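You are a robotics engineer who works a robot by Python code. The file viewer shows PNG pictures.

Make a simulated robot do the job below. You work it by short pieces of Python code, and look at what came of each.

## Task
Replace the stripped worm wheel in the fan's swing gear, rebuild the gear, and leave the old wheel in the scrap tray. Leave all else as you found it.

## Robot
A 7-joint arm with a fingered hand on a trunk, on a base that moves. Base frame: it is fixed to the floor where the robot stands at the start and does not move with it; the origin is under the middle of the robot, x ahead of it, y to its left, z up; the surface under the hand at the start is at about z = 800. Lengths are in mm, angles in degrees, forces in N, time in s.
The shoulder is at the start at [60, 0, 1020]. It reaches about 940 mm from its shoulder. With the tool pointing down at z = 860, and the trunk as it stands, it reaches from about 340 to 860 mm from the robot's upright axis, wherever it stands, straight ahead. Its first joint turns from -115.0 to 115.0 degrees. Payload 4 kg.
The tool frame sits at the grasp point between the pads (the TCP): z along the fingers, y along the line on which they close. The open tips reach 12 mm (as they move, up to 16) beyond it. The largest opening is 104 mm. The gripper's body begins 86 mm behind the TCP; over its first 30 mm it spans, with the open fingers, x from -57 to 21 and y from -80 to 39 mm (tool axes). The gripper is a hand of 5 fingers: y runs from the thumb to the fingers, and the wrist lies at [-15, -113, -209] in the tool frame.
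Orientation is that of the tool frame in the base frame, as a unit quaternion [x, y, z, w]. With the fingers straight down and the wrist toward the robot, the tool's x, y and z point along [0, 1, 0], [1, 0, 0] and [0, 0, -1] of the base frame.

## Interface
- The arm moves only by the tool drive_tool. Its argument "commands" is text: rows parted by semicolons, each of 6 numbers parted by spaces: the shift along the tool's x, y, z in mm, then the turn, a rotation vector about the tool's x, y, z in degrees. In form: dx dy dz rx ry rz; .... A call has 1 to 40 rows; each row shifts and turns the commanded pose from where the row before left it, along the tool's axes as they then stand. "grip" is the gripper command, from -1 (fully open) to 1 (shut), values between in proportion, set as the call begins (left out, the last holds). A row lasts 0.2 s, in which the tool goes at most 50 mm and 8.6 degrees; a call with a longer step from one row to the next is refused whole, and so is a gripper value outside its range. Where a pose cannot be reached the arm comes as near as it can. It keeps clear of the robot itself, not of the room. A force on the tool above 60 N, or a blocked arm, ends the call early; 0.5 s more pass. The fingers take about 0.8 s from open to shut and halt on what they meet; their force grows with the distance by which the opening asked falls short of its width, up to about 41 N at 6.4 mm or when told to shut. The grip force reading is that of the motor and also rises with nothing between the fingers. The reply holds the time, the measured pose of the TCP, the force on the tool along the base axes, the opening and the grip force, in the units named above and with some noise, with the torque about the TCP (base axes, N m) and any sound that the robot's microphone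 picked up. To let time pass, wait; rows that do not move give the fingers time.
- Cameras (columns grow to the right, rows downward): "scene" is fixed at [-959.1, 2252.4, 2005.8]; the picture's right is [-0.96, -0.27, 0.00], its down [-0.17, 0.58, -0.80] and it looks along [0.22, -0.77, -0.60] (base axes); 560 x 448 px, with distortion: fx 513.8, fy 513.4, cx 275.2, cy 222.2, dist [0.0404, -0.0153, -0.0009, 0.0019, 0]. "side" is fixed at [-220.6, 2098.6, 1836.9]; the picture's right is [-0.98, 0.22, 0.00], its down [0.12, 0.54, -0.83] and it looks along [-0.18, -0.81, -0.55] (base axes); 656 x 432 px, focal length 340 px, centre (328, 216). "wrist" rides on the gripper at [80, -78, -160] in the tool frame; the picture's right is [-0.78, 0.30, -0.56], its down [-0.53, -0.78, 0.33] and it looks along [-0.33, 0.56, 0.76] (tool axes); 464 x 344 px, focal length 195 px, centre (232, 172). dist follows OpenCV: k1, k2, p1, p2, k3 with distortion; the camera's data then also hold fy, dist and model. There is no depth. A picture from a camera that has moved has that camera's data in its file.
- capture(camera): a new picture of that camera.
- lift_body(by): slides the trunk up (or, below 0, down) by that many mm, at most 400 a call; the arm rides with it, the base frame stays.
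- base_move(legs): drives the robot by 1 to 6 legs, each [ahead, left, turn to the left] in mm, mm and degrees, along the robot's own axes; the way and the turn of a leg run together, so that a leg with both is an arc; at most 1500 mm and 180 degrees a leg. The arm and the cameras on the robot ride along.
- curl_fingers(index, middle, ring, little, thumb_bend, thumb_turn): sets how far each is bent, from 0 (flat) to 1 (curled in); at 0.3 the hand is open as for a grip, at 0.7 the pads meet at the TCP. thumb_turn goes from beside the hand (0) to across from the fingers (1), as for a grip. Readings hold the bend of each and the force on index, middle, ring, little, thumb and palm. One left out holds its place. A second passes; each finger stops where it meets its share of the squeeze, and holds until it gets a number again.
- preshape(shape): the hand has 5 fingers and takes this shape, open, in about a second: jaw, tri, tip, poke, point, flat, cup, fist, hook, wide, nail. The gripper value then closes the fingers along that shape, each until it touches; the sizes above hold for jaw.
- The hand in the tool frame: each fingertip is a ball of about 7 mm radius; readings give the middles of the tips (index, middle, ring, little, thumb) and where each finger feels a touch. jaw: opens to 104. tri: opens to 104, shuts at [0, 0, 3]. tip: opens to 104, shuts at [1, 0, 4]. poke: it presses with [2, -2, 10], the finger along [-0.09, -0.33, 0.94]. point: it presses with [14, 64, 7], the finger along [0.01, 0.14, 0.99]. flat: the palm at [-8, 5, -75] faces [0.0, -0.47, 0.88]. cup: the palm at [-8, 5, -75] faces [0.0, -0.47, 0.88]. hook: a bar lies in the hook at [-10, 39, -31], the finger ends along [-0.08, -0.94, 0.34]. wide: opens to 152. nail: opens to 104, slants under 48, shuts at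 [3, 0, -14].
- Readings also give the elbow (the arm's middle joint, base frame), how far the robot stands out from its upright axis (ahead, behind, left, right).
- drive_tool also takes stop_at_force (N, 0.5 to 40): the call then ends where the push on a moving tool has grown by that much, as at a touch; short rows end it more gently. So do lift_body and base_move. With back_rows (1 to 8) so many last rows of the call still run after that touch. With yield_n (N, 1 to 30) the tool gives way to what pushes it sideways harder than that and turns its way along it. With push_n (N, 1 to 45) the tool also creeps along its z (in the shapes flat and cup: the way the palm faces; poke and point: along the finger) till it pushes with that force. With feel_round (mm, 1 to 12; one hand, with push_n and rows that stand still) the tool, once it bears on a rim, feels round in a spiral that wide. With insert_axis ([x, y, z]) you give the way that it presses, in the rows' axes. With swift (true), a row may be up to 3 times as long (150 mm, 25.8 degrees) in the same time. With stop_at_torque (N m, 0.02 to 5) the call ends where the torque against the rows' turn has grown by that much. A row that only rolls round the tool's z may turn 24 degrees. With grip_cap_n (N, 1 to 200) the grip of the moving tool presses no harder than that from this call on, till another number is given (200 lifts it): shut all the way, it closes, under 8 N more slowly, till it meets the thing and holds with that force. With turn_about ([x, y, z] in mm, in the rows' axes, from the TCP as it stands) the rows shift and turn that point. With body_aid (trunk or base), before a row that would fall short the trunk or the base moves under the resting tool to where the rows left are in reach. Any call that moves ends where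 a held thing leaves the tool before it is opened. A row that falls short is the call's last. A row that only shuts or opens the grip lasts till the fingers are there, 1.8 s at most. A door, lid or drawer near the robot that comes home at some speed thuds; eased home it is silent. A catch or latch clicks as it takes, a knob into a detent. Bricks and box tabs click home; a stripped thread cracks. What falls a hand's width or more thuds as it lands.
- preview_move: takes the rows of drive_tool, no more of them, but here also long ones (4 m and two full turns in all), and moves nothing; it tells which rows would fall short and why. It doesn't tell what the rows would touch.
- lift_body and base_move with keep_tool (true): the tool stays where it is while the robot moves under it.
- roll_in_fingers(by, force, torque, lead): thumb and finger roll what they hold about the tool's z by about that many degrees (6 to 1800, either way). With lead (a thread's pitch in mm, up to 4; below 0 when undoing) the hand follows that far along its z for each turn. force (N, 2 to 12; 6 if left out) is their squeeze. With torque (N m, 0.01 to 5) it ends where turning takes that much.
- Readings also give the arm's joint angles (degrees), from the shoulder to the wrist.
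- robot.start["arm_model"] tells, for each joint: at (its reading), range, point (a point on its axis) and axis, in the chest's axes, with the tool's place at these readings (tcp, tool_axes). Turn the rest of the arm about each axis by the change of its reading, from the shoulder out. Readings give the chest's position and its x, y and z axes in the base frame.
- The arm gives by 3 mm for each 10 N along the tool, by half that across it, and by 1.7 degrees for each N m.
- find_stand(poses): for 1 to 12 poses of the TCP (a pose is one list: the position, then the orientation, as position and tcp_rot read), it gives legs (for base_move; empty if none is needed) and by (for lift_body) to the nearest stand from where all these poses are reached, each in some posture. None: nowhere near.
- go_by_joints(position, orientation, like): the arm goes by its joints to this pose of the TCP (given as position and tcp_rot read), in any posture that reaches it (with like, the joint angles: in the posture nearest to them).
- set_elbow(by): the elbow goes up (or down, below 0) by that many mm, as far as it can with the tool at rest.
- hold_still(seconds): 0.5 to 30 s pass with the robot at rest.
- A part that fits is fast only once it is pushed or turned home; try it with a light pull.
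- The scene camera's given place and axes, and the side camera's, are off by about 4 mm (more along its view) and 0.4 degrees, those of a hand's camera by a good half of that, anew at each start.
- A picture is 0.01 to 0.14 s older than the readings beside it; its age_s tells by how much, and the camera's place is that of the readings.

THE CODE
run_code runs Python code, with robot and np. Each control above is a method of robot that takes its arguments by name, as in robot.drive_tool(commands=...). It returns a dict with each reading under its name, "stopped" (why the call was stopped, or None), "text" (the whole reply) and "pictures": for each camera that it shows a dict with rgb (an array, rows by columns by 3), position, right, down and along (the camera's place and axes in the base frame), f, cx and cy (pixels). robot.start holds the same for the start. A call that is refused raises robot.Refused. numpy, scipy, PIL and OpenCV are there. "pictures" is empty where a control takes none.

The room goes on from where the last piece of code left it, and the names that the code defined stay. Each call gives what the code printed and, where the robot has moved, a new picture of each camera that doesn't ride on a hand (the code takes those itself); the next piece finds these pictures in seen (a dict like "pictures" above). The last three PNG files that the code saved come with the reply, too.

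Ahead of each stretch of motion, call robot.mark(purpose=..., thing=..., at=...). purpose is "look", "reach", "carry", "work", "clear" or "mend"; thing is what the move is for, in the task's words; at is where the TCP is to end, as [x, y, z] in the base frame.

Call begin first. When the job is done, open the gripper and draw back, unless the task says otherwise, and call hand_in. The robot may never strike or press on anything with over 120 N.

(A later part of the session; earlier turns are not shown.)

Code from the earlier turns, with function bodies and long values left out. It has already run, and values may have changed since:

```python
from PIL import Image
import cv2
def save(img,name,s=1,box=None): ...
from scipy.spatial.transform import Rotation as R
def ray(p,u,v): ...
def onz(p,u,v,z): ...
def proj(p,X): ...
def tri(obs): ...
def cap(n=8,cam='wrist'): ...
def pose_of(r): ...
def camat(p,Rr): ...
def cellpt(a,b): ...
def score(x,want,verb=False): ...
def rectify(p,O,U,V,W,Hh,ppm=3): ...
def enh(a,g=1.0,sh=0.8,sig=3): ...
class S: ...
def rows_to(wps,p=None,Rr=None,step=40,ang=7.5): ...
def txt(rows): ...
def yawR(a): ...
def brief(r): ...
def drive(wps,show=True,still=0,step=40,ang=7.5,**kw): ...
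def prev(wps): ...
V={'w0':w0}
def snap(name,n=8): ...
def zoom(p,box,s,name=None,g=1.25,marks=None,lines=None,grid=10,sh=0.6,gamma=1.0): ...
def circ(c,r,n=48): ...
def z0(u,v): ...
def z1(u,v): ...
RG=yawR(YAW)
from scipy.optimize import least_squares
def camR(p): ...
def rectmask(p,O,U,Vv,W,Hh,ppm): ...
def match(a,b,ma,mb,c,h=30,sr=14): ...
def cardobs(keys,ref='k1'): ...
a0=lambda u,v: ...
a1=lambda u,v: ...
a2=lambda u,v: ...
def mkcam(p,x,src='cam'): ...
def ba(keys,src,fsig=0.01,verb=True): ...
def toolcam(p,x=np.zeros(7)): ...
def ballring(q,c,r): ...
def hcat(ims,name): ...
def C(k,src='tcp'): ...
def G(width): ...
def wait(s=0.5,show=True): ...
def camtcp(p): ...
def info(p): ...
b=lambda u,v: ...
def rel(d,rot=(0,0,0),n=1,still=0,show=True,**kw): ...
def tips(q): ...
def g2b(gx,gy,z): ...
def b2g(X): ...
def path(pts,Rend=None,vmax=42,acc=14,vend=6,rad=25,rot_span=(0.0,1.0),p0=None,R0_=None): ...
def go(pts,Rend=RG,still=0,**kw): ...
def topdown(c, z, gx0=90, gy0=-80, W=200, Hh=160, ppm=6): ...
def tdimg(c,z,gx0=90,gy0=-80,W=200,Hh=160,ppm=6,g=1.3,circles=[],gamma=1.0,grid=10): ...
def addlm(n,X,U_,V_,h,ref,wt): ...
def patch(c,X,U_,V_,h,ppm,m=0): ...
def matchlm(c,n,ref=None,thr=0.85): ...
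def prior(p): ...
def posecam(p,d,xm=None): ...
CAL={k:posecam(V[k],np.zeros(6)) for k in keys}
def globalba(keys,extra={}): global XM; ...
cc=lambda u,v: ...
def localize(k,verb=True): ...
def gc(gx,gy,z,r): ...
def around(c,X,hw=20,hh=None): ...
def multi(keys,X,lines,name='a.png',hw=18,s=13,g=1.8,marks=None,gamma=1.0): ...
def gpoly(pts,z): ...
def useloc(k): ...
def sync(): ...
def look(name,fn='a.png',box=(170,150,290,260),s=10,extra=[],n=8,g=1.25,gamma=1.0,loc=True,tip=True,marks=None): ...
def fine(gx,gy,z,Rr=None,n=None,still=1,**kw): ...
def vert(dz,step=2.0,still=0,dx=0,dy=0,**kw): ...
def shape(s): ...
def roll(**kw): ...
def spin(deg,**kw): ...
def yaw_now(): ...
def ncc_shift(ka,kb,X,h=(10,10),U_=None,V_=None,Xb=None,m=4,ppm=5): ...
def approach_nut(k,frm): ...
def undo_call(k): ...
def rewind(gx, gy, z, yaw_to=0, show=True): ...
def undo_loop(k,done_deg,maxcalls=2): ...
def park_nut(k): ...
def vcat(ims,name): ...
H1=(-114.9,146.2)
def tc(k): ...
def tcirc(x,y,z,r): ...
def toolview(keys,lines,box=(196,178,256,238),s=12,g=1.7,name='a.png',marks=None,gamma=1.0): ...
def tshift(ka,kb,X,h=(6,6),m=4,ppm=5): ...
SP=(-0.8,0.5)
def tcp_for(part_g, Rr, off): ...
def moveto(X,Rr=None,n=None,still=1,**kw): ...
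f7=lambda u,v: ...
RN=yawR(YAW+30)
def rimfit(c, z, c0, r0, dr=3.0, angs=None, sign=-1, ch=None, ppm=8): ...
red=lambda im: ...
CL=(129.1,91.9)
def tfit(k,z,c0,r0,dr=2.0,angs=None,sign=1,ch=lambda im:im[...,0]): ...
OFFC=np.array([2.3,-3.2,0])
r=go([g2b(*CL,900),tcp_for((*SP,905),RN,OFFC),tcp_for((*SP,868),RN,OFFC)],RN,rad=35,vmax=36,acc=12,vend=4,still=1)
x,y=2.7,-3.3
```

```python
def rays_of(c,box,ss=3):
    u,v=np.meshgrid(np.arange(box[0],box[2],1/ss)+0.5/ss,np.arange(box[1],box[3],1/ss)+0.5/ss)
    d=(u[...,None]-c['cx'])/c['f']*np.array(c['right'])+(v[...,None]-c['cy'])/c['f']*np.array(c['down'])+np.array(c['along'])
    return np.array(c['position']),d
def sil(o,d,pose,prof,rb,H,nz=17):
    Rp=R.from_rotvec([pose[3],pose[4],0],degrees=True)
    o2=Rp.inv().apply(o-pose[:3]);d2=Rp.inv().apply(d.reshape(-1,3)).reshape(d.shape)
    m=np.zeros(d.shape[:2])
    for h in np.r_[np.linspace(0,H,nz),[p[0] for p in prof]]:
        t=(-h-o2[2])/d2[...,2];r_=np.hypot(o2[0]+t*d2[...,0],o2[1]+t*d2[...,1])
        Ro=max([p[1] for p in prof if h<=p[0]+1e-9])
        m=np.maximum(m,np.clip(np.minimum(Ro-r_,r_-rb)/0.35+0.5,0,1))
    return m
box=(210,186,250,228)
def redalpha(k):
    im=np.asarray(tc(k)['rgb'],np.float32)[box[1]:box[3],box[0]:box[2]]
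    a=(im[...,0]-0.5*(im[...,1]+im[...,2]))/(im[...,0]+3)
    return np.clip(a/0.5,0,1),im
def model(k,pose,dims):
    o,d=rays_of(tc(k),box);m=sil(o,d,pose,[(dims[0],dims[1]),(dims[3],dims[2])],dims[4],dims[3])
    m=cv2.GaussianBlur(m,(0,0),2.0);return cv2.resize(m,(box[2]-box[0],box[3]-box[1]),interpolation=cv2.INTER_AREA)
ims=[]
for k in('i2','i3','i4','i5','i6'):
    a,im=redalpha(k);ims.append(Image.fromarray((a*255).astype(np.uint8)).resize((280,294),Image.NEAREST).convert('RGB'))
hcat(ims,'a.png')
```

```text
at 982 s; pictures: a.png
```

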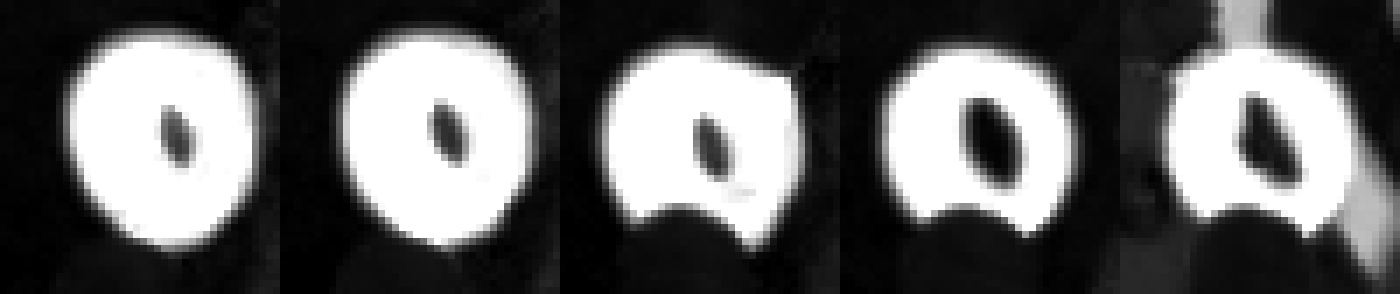

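```python
im=np.asarray(tc('i5')['rgb'],np.float32)[box[1]:box[3],box[0]:box[2]]
print(im[20,10],im[20,28],im[12,15],im[20,2],im[20,21],im[20,36])
gb=0.5*(im[...,1]+im[...,2]);q=gb-0.30*im[...,0]
bg=np.median(q[:, :4]);a=np.clip(1-q/bg,0,1)
uu,vv=np.meshgrid(np.arange(box[0],box[2])+.5,np.arange(box[1],box[3])+.5)
ok=(np.hypot(uu-228.5,vv-225)>11.3)&(np.hypot(uu-238.5,vv-188)>9.5)&(vv<217)&(uu<247)
res=[]
for dims in [(2.5,14,11,8,7.2),(2.0,14,11,8,7.25),(2.5,13.8,11,8,7.25),(2.5,14,11,9,7.25)]:
    f=lambda x:((model('i5',np.array([x[0],x[1],-7.4,x[2],x[3]]),dims)-a)[ok]).ravel()
    o=least_squares(f,[2.3,-3.2,0,0],diff_step=None,x_scale=[0.1,0.1,1,1],loss='soft_l1',f_scale=0.2,jac='3-point')
    print(dims,o.x,o.cost);res.append((o.x,dims))
x,dims=res[0];m=model('i5',np.array([x[0],x[1],-7.4,x[2],x[3]]),dims)
hcat([Image.fromarray((np.clip(z_,0,1)*255).astype(np.uint8)).resize((400,420),Image.NEAREST).convert('RGB') for z_ in (a,m,(a-m)*ok+0.5)],'a.png')
```

```text
[92.88 34.88 30.12] [60.5  22.62 20.5 ] [132.    58.25  51.62] [73.5  73.25 72.5 ] [63.62 63.5  62.75] [75.25 74.88 74.  ]
(2.5, 14, 11, 8, 7.2) [ 2.45 -3.78  1.08  0.59] 8.000779640710762
(2.0, 14, 11, 8, 7.25) [ 2.44 -3.78  1.72  0.05] 7.735415856792842
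(2.5, 13.8, 11, 8, 7.25) [ 2.52 -3.7   1.11 -0.31] 7.217959195042994
(2.5, 14, 11, 9, 7.25) [ 2.42 -3.91 -0.1  -1.74] 10.178335740345906
at 982 s; pictures: a.png
```

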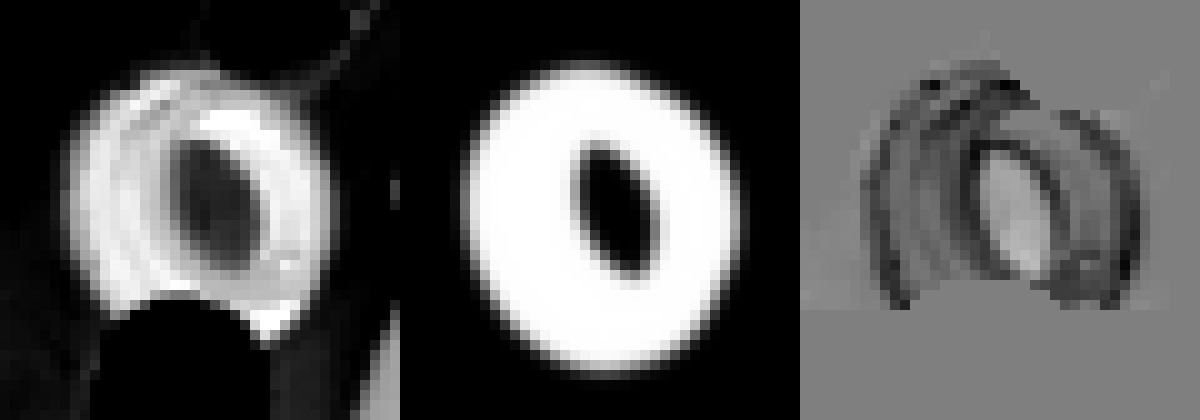

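```python
OFFC=np.array([2.4,-3.55,0])
moveto(tcp_for((*SP,842),RN,OFFC),RN,n=6,stop_at_force=3)
c=look('i7','a.png',box=(190,165,270,245),s=11,extra=[gc(*SP,845.4,7)],g=1.4); print(tfit('i7',-15.2,(2.5,-3),7.2),S.r['fingertips'][0],S.r['fingertips'][4])
print('want',b2g(tcp_for((*SP,842),RN,OFFC)))
```

```text
t 983.8 p [591.6 -98.8 843.3] rot [ 0.33  0.   19.38] F [0.0, -0.2, 1.5] T [0.01, 0.03, -0.02] w 20.9 gf 4.4 ff [5.8, 0.1, 0.0, 0.0, 5.7, 0.0] stop: None
    ['touch: [[0.3, 10.1, -6.6], -, -, -, [-0.1, -16.4, -7.2]]', "joints allow a turn about the tool's z of: [60.0, -110.0]"]
   loc i7 n 39 near 13 d [-0.3   0.26 -0.72 -0.06 -0.12 -0.07] rms 0.36 TCP(g) [ -0.97   5.27 842.58] tilt(g) [  0.07   0.3  -30.03]
[ 3.61 -2.8   7.25  0.15] [3.5, 15.1, -13.2] [2.8, -23.1, -15.1]
want [ -1.1    4.77 842.  ]
at 984 s; pictures: scene, side, a.png
```

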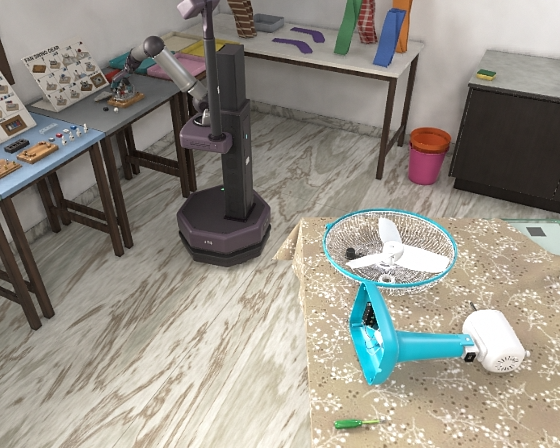

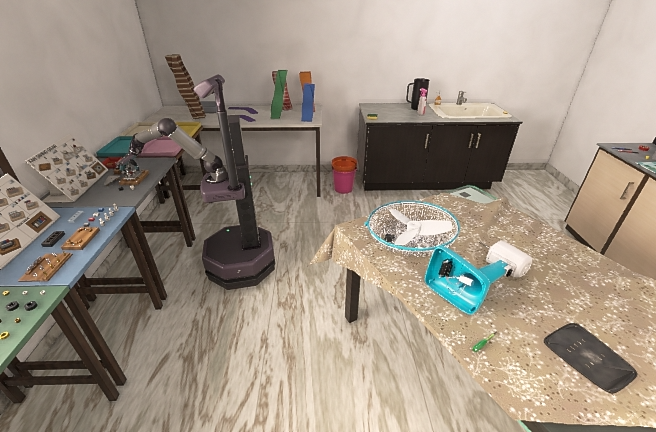

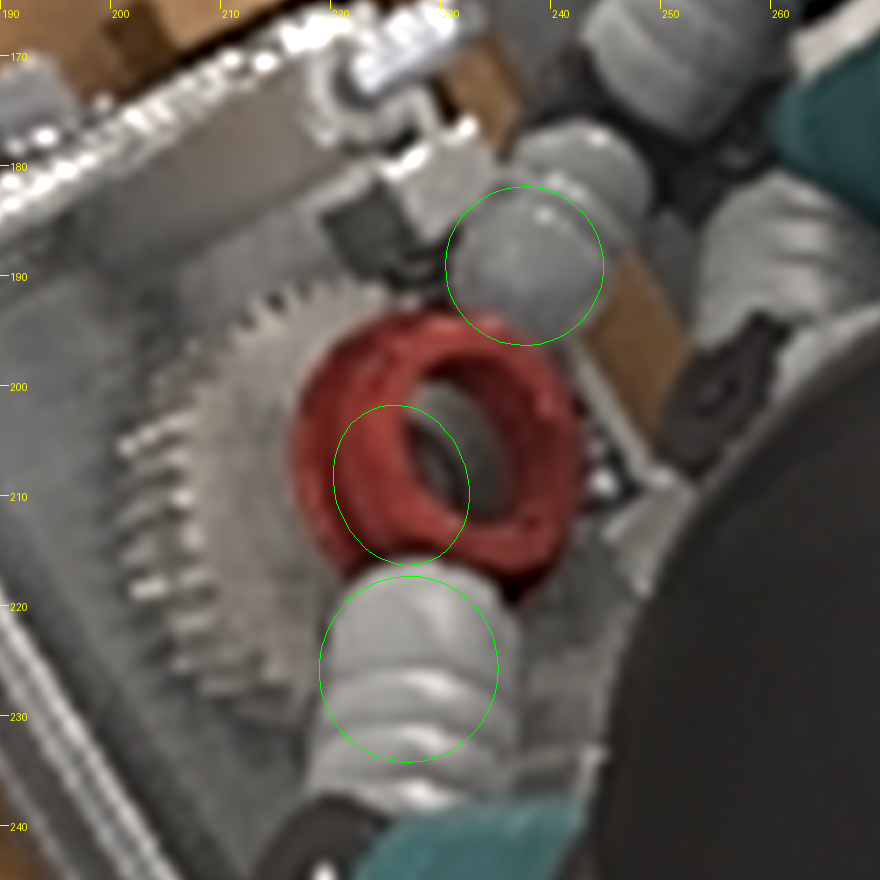

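```python
sync()
r=drive([(g2b(-1.1,4.85,840.5),None,1.1),(g2b(-1.1,4.85,830.5),None,0.8)],stop_at_force=2)
c=look('i8','a.png',box=(190,165,270,245),s=11,extra=[gc(*SP,845.4,7)],g=1.4); print(tfit('i8',-15.2,(2.5,-3),7.2),S.r['fingertips'][0],S.r['fingertips'][4])
```

```text
t 987.1 p [590.8 -98.6 835.5] rot [ 0.33  0.   19.38] F [-0.7, -0.1, 0.0] T [0.0, -0.01, 0.01] w 20.8 gf 5.2 ff [6.1, 0.1, 0.1, 0.0, 5.7, 0.1] stop: stopped in row 14: the force on the tool changed by as much as was asked; the commanded pose now lies on the row's line, as far along as the tool got
    ['touch: [[0.7, 9.8, -8.0], -, -, -, [-0.4, -16.9, -6.7]]', "joints allow a turn about the tool's z of: [60.0, -110.0]", "stopped in row 14: the force on the tool changed by as much as was asked; the commanded pose now lies on the row's line, as far along as the tool got"]
   loc i8 n 36 near 11 d [-0.51 -0.68 -1.91 -0.08  0.03 -0.  ] rms 0.24 TCP(g) [ -1.89   4.42 833.59] tilt(g) [  0.17   0.3  -29.98]
[ 3.16 -3.46  7.5   0.1 ] [3.5, 15.1, -13.2] [2.4, -23.3, -13.7]
at 987 s; pictures: scene, side, a.png
```

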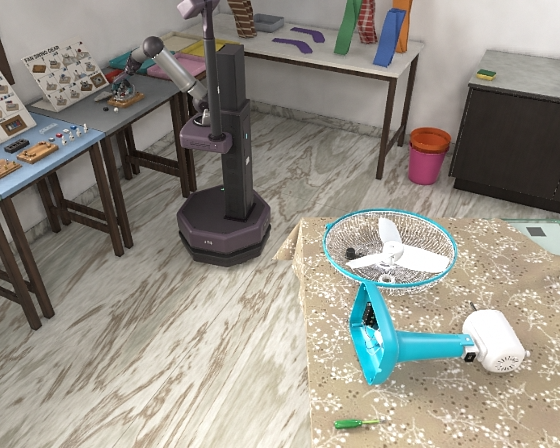

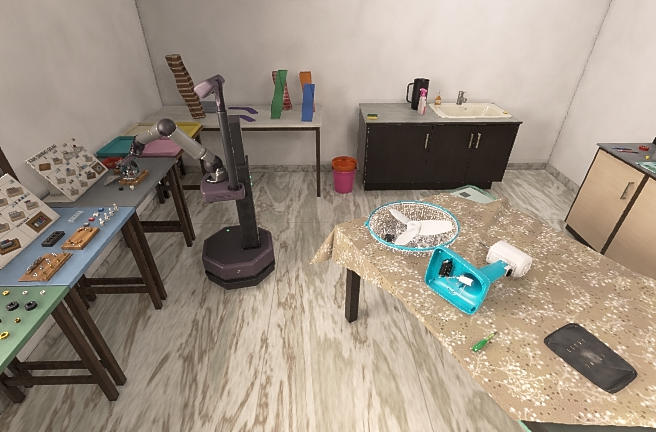

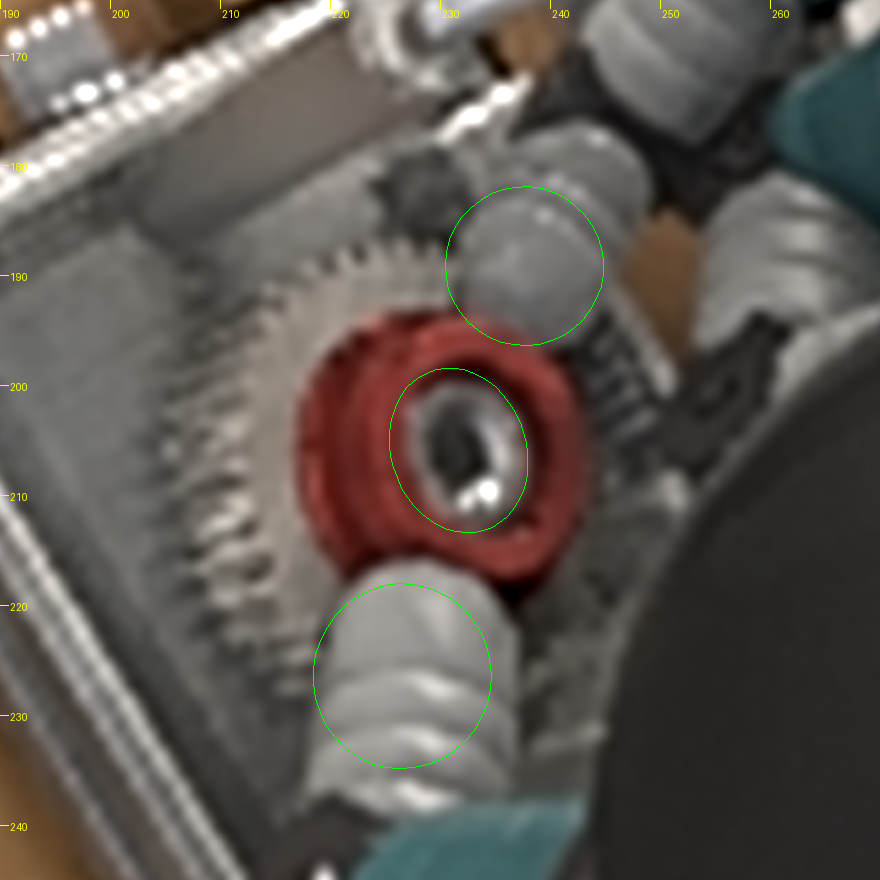

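```python
robot.mark(purpose='clear',thing='clutch',at=g2b(-1.5,4.6,900).round(1).tolist())
rel([0,0,-0.3],still=2,grip=G(36))
c=look('i9',None)
r=go([g2b(-1.5,4.6,903)],RN,vend=10)
c=look('i10',None)
ims=[tdimg(CAL[k],848,gx0=20,gy0=-22,W=42,Hh=44,ppm=11,g=1.5,circles=[(*SP,11),(*SP,7.2)],gamma=0.9) for k in('e0','i9','i10')]
hcat(ims,'a.png')
for k in('e0','e2','e5','i8','i9','i10'): print(k,rimfit(CAL[k],848,SP,11.3,dr=1.8,angs=np.arange(70,200,3),ch=red),rimfit(CAL[k],848,SP,7.2,dr=1.8,sign=1,ch=red))
```

```text
t 989.0 p [ 589.9 -100.4  834.3] rot [ 0.16  0.   19.12] F [-3.1, -2.3, -0.6] T [0.05, -0.03, -0.05] w 36.6 gf 0.1 ff [3.9, 0.0, 0.0, 0.0, 0.0, 0.0] stop: None
    ['mean force: [-2.13, -3.09, -0.46]', 'touch: [[4.3, 30.2, -7.9], -, -, -, -]', "joints allow a turn about the tool's z of: [60.0, -110.0]"]
   tips [1.5, 25.4, -13.3] [-9.1, -3.9, -47.9] [1.3, -26.1, -15.3]
   loc i9 n 36 near 11 d [-0.67 -0.83 -0.57 -0.03  0.09  0.02] rms 0.31 TCP(g) [ -4.01   3.74 833.73] tilt(g) [  0.25   0.22 -29.77]
t 990.4 p [591.8 -94.7 904.2] rot [ 0.16  0.16 19.79] F [-1.1, 0.0, -0.5] T [-0.03, -0.01, 0.0] w 36.0 gf 0.1 ff [0.1, 0.0, 0.0, 0.1, 0.1, 0.0] stop: None
    ["joints allow a turn about the tool's z of: [60.0, -90.0]"]
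   loc i10 n 41 near 17 d [-1.01 -1.06 -1.62 -0.06  0.06 -0.11] rms 0.23 TCP(g) [  1.66   4.26 902.58] tilt(g) [  0.02   0.17 -30.3 ]
e0 [-1.32  0.88 11.66  0.2 ] [-0.36  0.54  6.89  0.21]
e2 [-1.52  1.44 11.12  0.09] [-0.66  0.95  6.85  0.16]
e5 [-0.97  1.28 11.45  0.08] [-0.39  0.74  6.5   0.2 ]
i8 [-1.14  0.77 11.25  0.08] [-1.17  0.23  6.98  0.13]
i9 [-1.37  0.7  10.98  0.1 ] [-1.08 -0.02  6.93  0.18]
i10 [-0.8  -0.73 11.89  0.07] [-1.03  0.12  6.77  0.15]
at 990 s; pictures: scene, side, a.png
```

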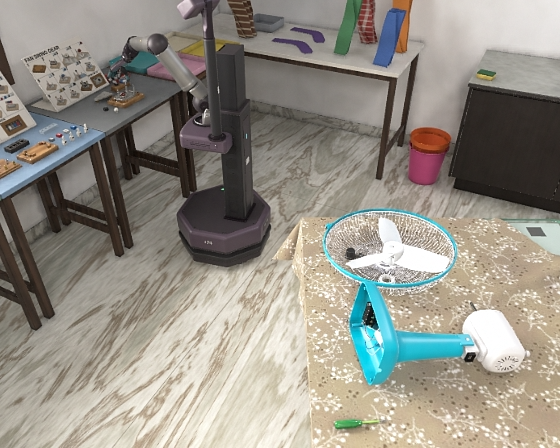

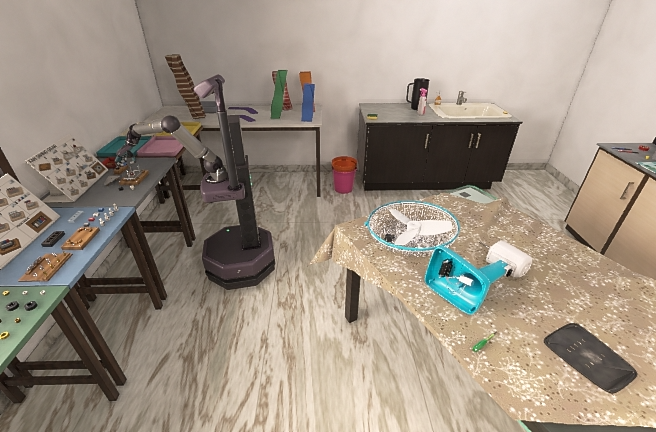

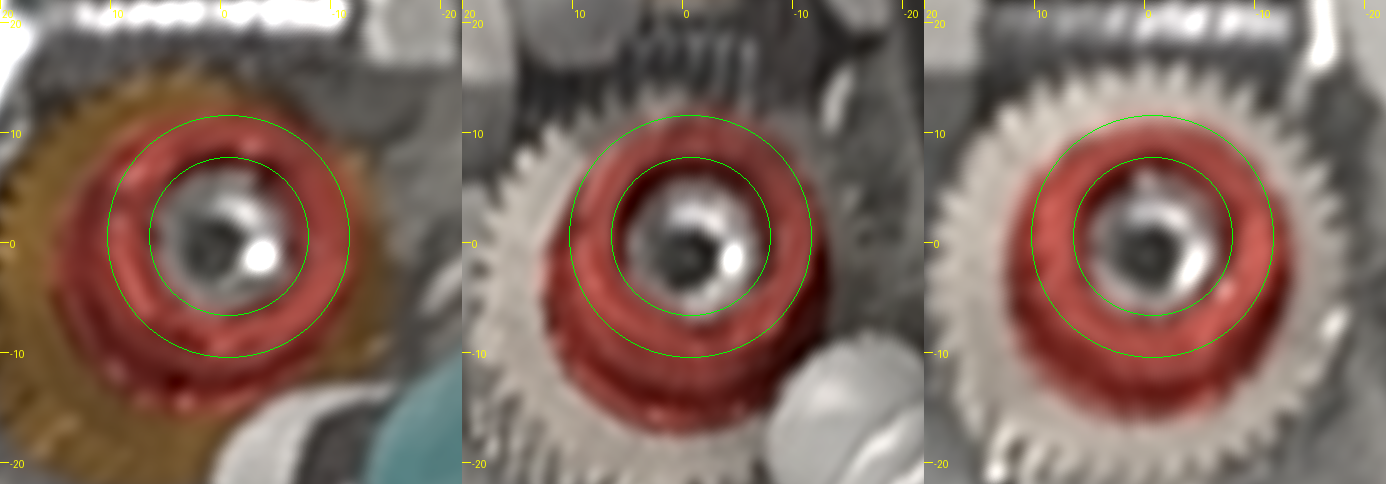

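```python
ks=['d0','d1','d2','d3','d4','d5','d6','d6b','d7','d8']
for k in ks: print(k,b2g(CAL[k]['tcp'][0]),(RG.inv()*CAL[k]['tcp'][1]).as_rotvec(degrees=True),V[k]['r']['width'],V[k]['r']['fingertips'][0],V[k]['r']['fingertips'][1],V[k]['r']['fingertips'][4])
ims=[zoom(tc(k),(196,170,266,240),5,g=1.5) for k in ['d1','d2','d3','d4','d5','d6b','d7','d8']]
a_=np.vstack([np.hstack([np.array(i) for i in ims[:4]]),np.hstack([np.array(i) for i in ims[4:]])]);Image.fromarray(a_).save('a.png')
zoom(CAL['i10'],(0,0,464,344),2.5,'b.png')
```

```text
d0 [ -2.16  -0.55 874.52] [0.11 0.07 0.22] 41.9 [9.2, 28.1, 2.7] [-8.3, 28.6, 4.9] [-0.1, -29.2, 2.7]
d1 [ -0.17   2.25 859.5 ] [-0.42 -0.1  -0.29] 41.9 [9.2, 28.1, 2.7] [-8.3, 28.6, 4.9] [-0.1, -29.2, 2.7]
d2 [ -0.07   2.14 859.67] [-0.37 -0.02 -0.28] 8.8 [8.8, 8.1, 3.8] [-7.7, 11.2, 4.0] [0.6, -17.4, 2.9]
d3 [ -0.44   1.96 873.23] [-0.34 -0.08 -0.28] 8.7 [9.2, 7.8, 4.7] [-9.1, 11.7, 3.4] [0.6, -17.4, 2.9]
d4 [ -0.32   1.94 900.99] [-0.3  -0.11 -0.26] 9.2 [9.2, 7.8, 4.7] [-9.1, 11.7, 3.4] [0.6, -17.4, 2.9]
d5 [-114.78  148.76  873.22] [ 0.06 -0.06  0.19] 9.2 [9.2, 7.8, 4.7] [-9.1, 11.7, 3.4] [0.6, -17.4, 2.9]
d6 [-114.07  146.93  856.73] [-0.04 -0.03  0.2 ] 9.2 [9.2, 7.8, 4.7] [-9.1, 11.7, 3.4] [0.6, -17.4, 2.9]
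d6b [-113.32  148.21  854.71] [-0.01 -0.07  0.17] 9.3 [9.4, 7.6, 4.5] [-9.1, 11.7, 3.4] [1.2, -17.4, 3.2]
d7 [-113.07  148.92  839.08] [0.15 0.04 0.26] 9.3 [9.4, 7.6, 4.5] [-9.1, 11.7, 3.4] [0.4, -17.5, 2.6]
d8 [-113.27  148.9   839.25] [0.14 0.01 0.23] 41.1 [9.6, 28.1, 4.1] [-9.1, 28.7, 3.7] [-0.1, -29.0, 3.0]
at 990 s; pictures: a.png, b.png
```

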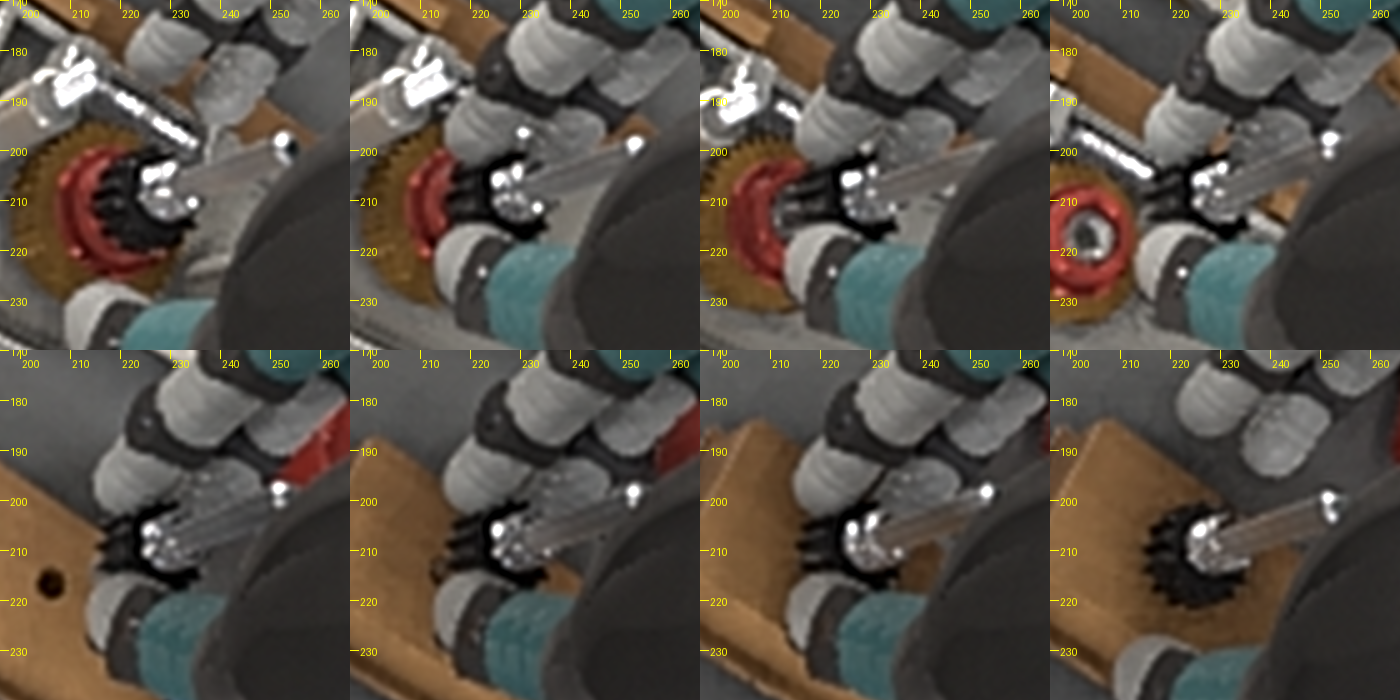

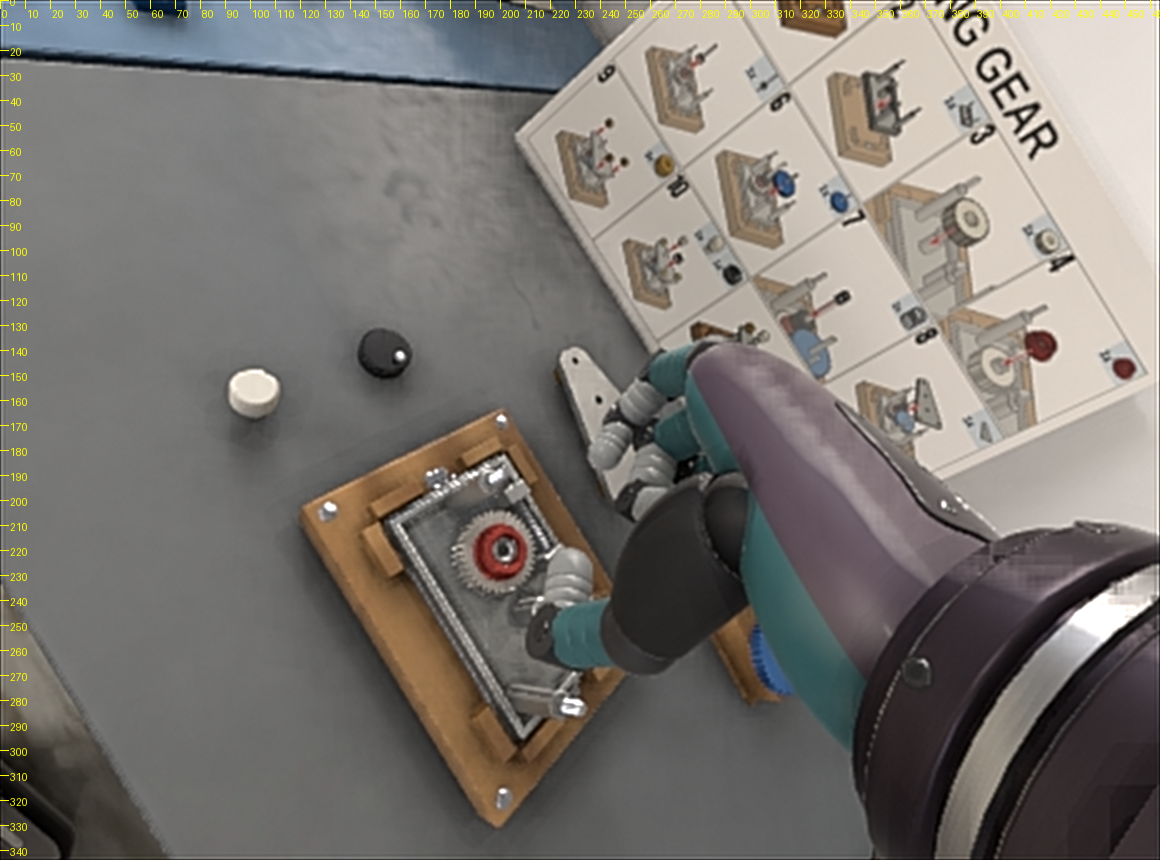

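```python
SG=(-113.5,148.4)
robot.mark(purpose='reach',thing='spindle',at=g2b(*SG,839.2).round(1).tolist())
shape('tri')
prev([(g2b(*SG,905),RG),(g2b(*SG,839),RG)])
r=go([g2b(-30,45,915),g2b(*SG,910),g2b(*SG,853)],RG,rad=40,rot_span=(0,0.6),vend=4,still=1,grip=G(42))
c=look('j0','a.png',box=(180,160,280,260),s=9,extra=[gc(*H1,839,9)],g=1.4)
```

```text
t 991.3 p [592.1 -94.5 904.2] rot [ 0.24 -0.08 19.79] F [0.6, -0.6, 0.2] T [-0.01, 0.02, 0.02] w 94.5 gf 0.0 ff [0.1, 0.1, 0.1, 0.0, 0.0, 0.0] stop: None
every row is in reach
fingertips at the last pose, as now bent (base frame): [[771.0, -235.0, 837.0], [766.0, -251.0, 836.0], [702.0, -256.0, 895.0], [699.0, -266.0, 902.0], [655.0, -221.0, 837.0]]
t 993.7 p [ 710.  -236.8  853.8] rot [ -0.41   0.24 -10.71] F [-0.4, 0.4, -0.2] T [0.01, 0.0, 0.01] w 42.0 gf 0.0 ff [0.0, 0.0, 0.0, 0.0, 0.0, 0.1] stop: None
    ["joints allow a turn about the tool's z of: [30.0, -60.0]"]
   loc j0 n 9 near 1 d [ 0.84 -0.16 -0.23 -0.   -0.02 -0.04] rms 0.1 TCP(g) [-114.79  148.44  853.57] tilt(g) [ 0.05 -0.35 -0.1 ]
at 994 s; pictures: scene, side, a.png
```

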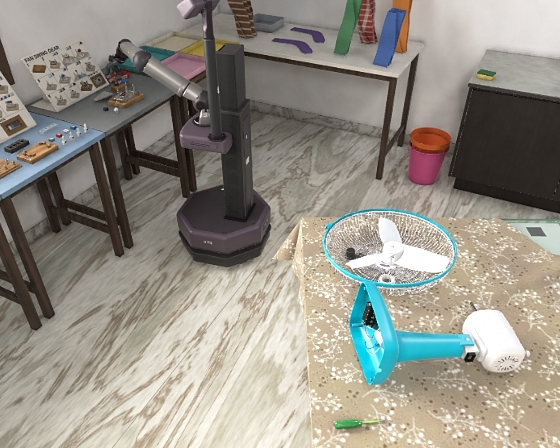

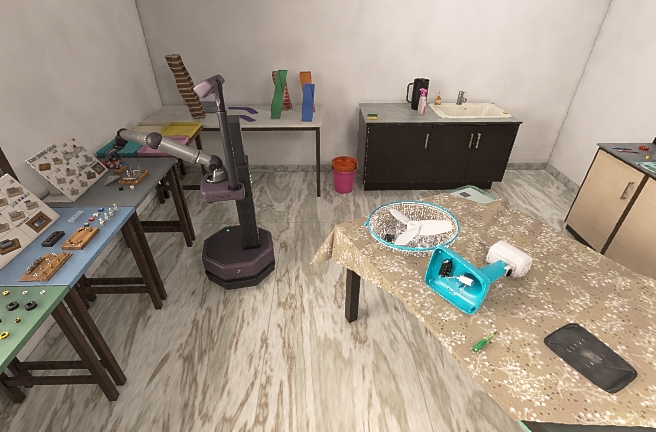

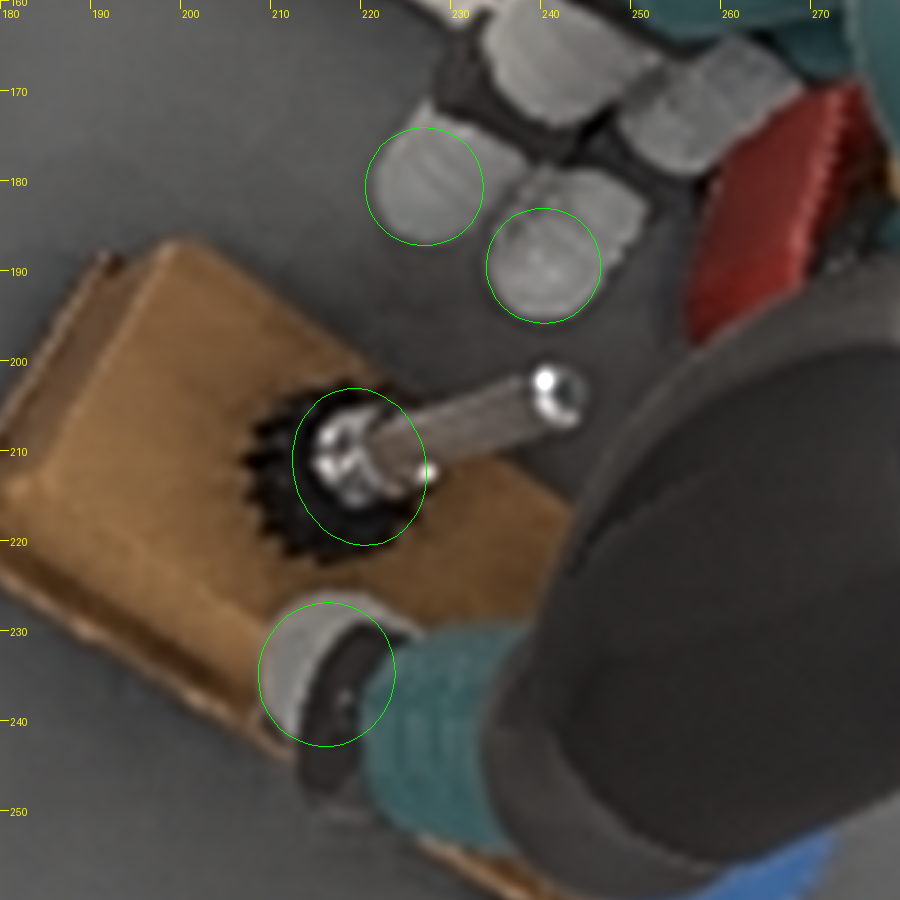

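```python
fine(*SG,839.4,RG,n=4,stop_at_force=3)
c=look('j1',None)
for k in('d1','d8'): print(k,tshift(k,'j1',[-0.7,-1.8,-3],h=(7,7)),tshift(k,'j1',[-0.7,-1.8,-37],h=(4,4)))
toolview(['d1','d8','j1'],[tcirc(-0.7,-1.8,0,9),tcirc(-0.7,-1.8,-37.4,3)],box=(205,180,262,236),s=9,g=1.5)
```

```text
t 995.0 p [ 711.5 -236.   840.7] rot [  0.08  -0.08 -10.71] F [0.2, 0.0, -0.2] T [-0.01, -0.01, 0.01] w 42.0 gf 0.2 ff [0.1, 0.0, 0.0, 0.0, 0.0, 0.0] stop: None
    ["joints allow a turn about the tool's z of: [30.0, -60.0]"]
   loc j1 n 8 near 1 d [ 1.11  0.27 -0.55 -0.01 -0.   -0.  ] rms 0.09 TCP(g) [-113.26  149.95  840.15] tilt(g) [-0.1   0.23 -0.09]
d1 [ 0.91 -3.24  0.89] [ 0.67 -3.27  0.94]
d8 [ 0.65 -1.78  0.89] [ 0.63 -1.59  0.97]
at 995 s; pictures: scene, side, a.png
```

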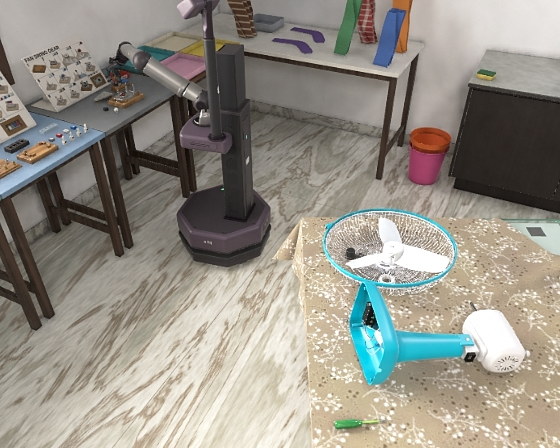

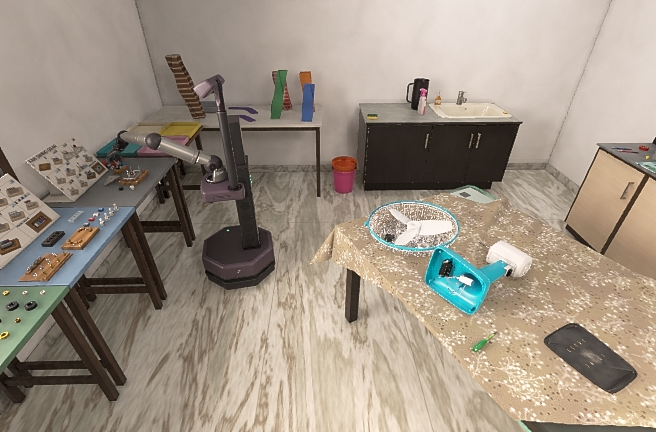

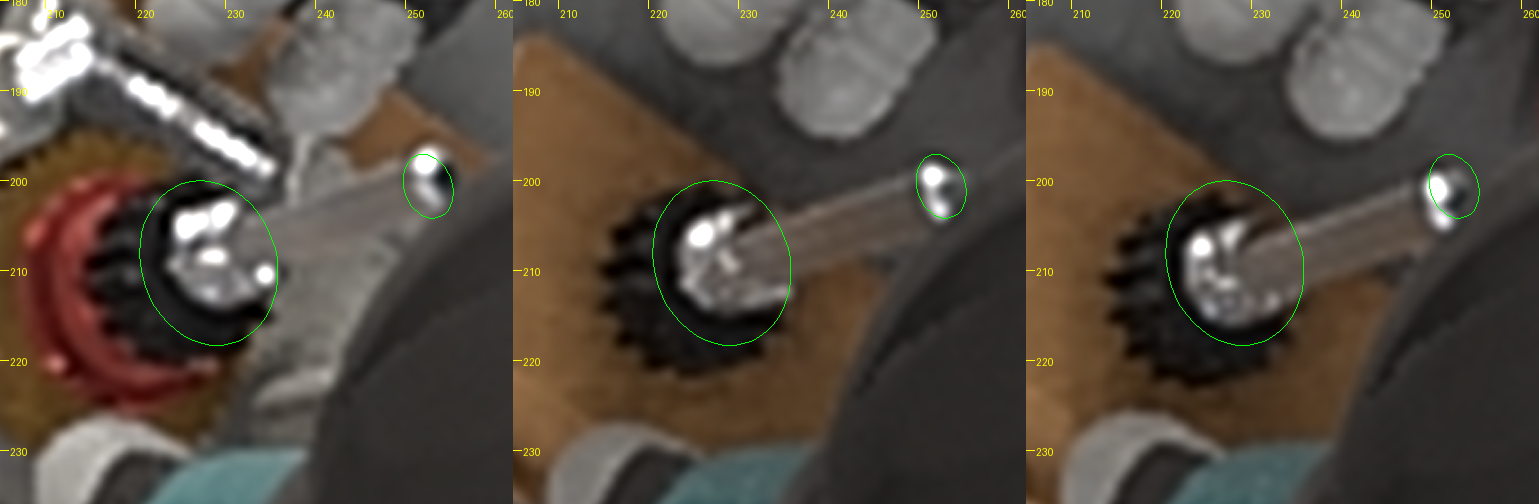

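```python
rel([0.3,-1.8,0.8],n=1,still=1)
c=look('j2',None)
for k in('d1','d8'): print(k,tshift(k,'j2',[-0.7,-1.8,-3],h=(7,7)),tshift(k,'j2',[-0.7,-1.8,-37],h=(4,4)))
r=rel([0,0,0],still=2,grip=1,grip_cap_n=4.5)
c=look('j3',None)
for k in('d2','d4','d7'): print(k,tshift(k,'j3',[-0.7,-1.8,-3],h=(6,6)),tshift(k,'j3',[-0.7,-1.8,-37],h=(4,4)))
toolview(['d4','j2','j3'],[tcirc(-0.7,-1.8,0,9),tcirc(-0.7,-1.8,-37.4,3)],box=(205,180,262,236),s=9,g=1.5)
```

```text
t 995.4 p [ 711.1 -234.6  839.1] rot [  0.08  -0.08 -10.71] F [-1.2, -0.6, 0.5] T [-0.01, 0.01, 0.04] w 42.0 gf 0.1 ff [0.0, 0.0, 0.1, 0.0, 0.1, 0.0] stop: None
    ["joints allow a turn about the tool's z of: [30.0, -60.0]"]
   tips [9.7, 27.7, 4.0] [-8.9, 27.8, 4.2] [0.5, -28.5, 3.7]
   loc j2 n 8 near 1 d [ 0.64 -0.92 -0.19 -0.01 -0.   -0.01] rms 0.1 TCP(g) [-113.21  149.05  838.91] tilt(g) [-0.03  0.33 -0.08]
d1 [ 0.64 -2.11  0.84] [-0.03 -1.63  0.93]
d8 [ 0.62 -0.96  0.84] [-0.05  0.03  0.99]
t 997.7 p [ 711.2 -234.2  839.4] rot [  0.08  -0.08 -10.71] F [0.0, 0.8, 0.9] T [0.0, 0.01, -0.01] w 8.3 gf 2.7 ff [2.0, 3.1, 0.0, 0.0, 3.6, 0.1] stop: None
    ['mean force: [0.06, 0.02, 0.34]', 'touch: [[4.2, 5.0, 4.1], [-6.6, 8.4, 4.5], -, -, [-0.8, -10.6, 2.9]]', "joints allow a turn about the tool's z of: [30.0, -60.0]"]
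   tips [9.0, 7.2, 4.3] [-9.7, 12.8, 4.6] [0.5, -17.6, 3.5]
   loc j3 n 8 near 1 d [ 0.28 -0.83 -0.29 -0.01 -0.01 -0.02] rms 0.12 TCP(g) [-112.78  148.7   839.11] tilt(g) [-0.05  0.31 -0.1 ]
d2 [-1.21 -0.24  0.74] [ 1.83 -3.38  0.65]
d4 [-1.4   0.    0.82] [ 1.03 -4.02  0.65]
d7 [-0.57 -0.55  0.69] [ 2.03 -3.77  0.65]
at 998 s; pictures: scene, side, a.png
```

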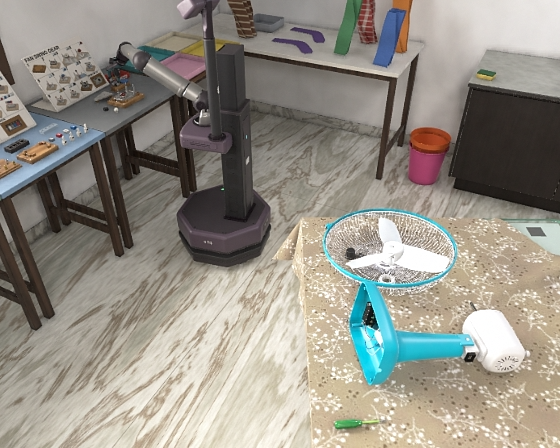

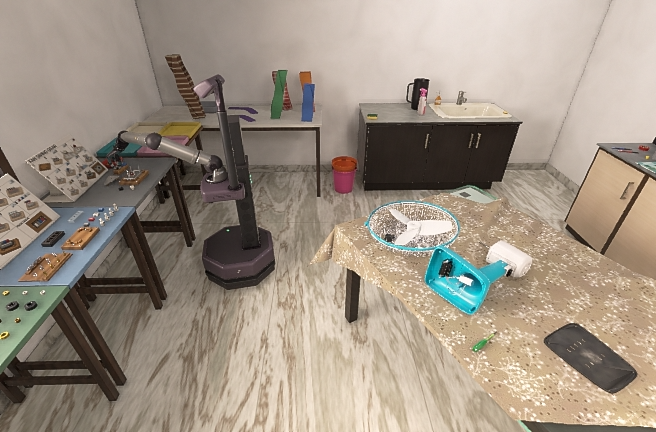

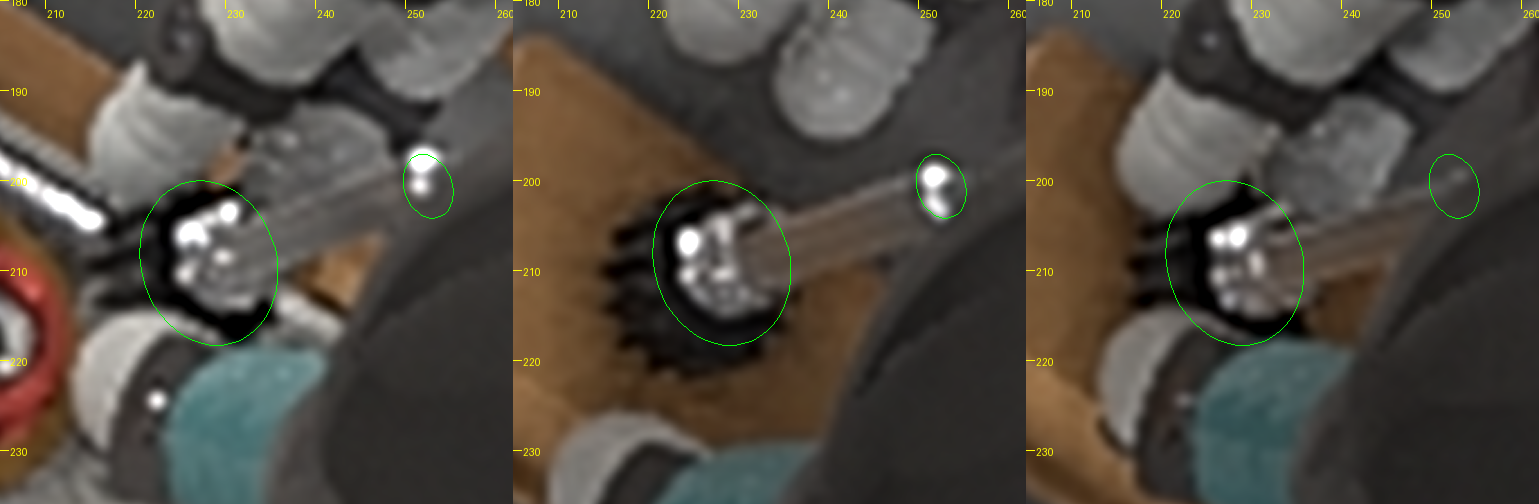

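```python
r=wait(0.5)
c=look('j4',None)
L=[np.array([[-0.7,-1.8,0],[-0.7,-1.8,-37.4]]),tcirc(-0.7,-1.8,-37.4,3)]
toolview(['j2','j4'],L,box=(208,182,266,226),s=13,g=2.2,gamma=0.85)
```

```text
t 998.2 p [ 711.2 -234.2  839.4] rot [  0.08  -0.08 -10.71] F [0.8, 1.0, 0.7] T [-0.01, -0.01, -0.01] w 8.5 gf 3.4 ff [2.2, 3.2, 0.0, 0.0, 3.6, 0.0] stop: None
    ['mean force: [0.2, 0.24, 0.58]', 'touch: [[4.6, 5.1, 3.1], [-7.7, 7.9, 3.7], -, -, [-0.9, -10.9, 2.9]]']
   tips [8.2, 8.2, 4.9] [0.5, -17.6, 3.5] bend [0.69, 0.65, 0.99, 1.0, 0.65, 1.0]
   loc j4 n 8 near 1 d [ 0.31 -0.61 -0.14 -0.02 -0.   -0.02] rms 0.16 TCP(g) [-112.56  148.69  839.26] tilt(g) [-0.05  0.3  -0.11]
at 998 s; pictures: scene, side, a.png
```

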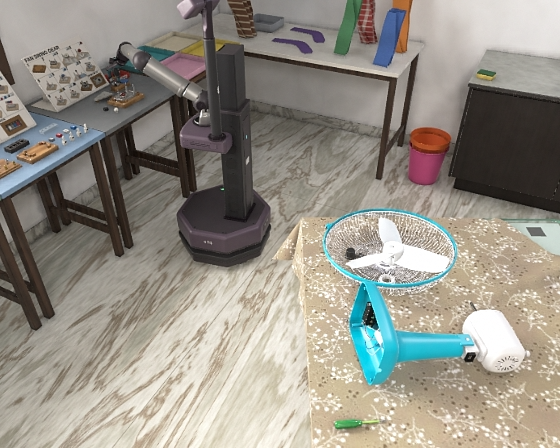

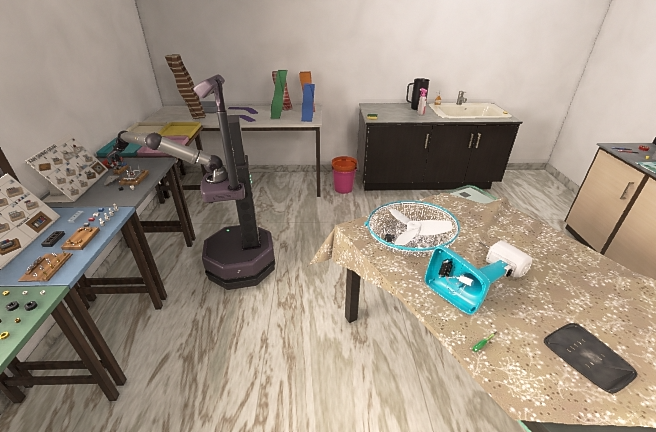

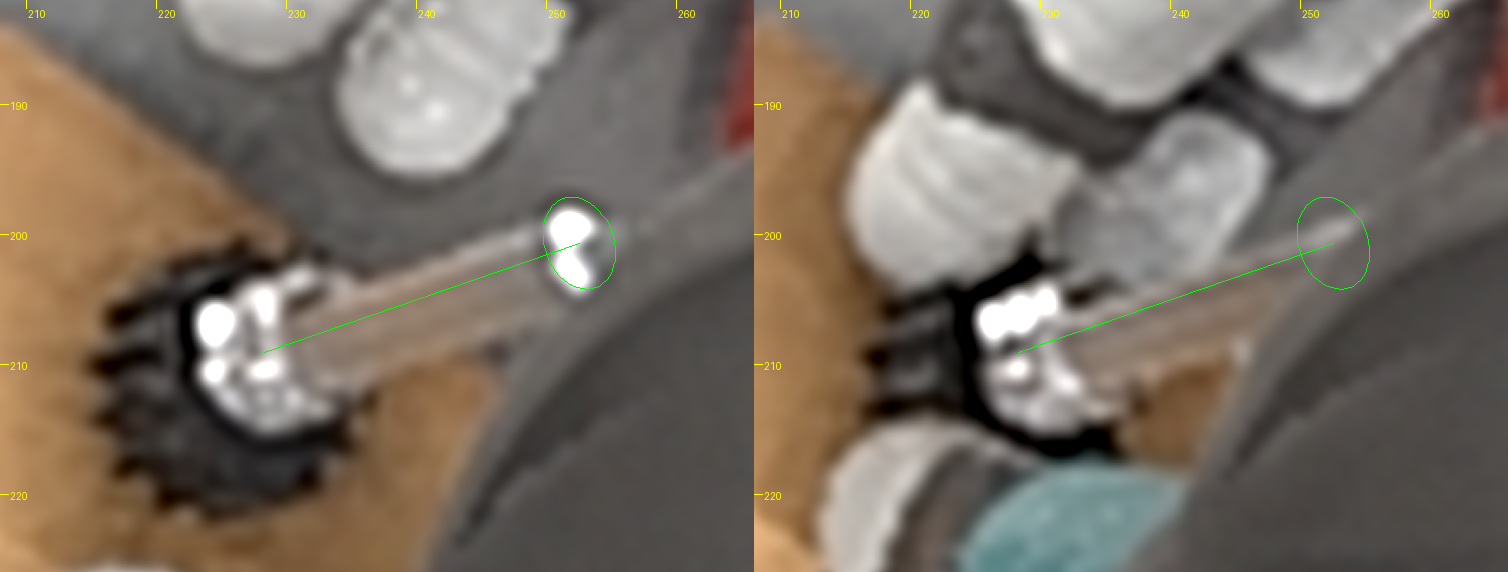

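```python
robot.mark(purpose='carry',thing='spindle',at=g2b(0,2,859.7).round(1).tolist())
rel([1.5,0.2,0],n=2,still=1)
c=look('j5',None)
toolview(['j4','j5'],L,box=(208,182,266,226),s=13,g=2.2,gamma=0.85)
```

```text
t 998.9 p [ 712.  -234.1  839. ] rot [  0.08  -0.24 -10.71] F [0.1, 1.0, 0.7] T [-0.03, -0.01, -0.01] w 8.5 gf 3.2 ff [1.9, 4.1, 0.1, 0.0, 3.7, 0.0] stop: None
    ['touch: [[3.8, 4.7, 4.6], [-8.3, 8.2, 6.2], -, -, [-0.4, -10.9, 3.6]]', "joints allow a turn about the tool's z of: [30.0, -60.0]"]
   tips [8.2, 8.2, 4.9] [-9.7, 12.8, 4.6] [0.5, -17.6, 3.5]
   loc j5 n 8 near 1 d [-0.76 -0.55 -0.05 -0.01  0.01  0.01] rms 0.08 TCP(g) [-112.45  148.4   838.95] tilt(g) [-0.26  0.19 -0.07]
at 999 s; pictures: scene, side, a.png
```

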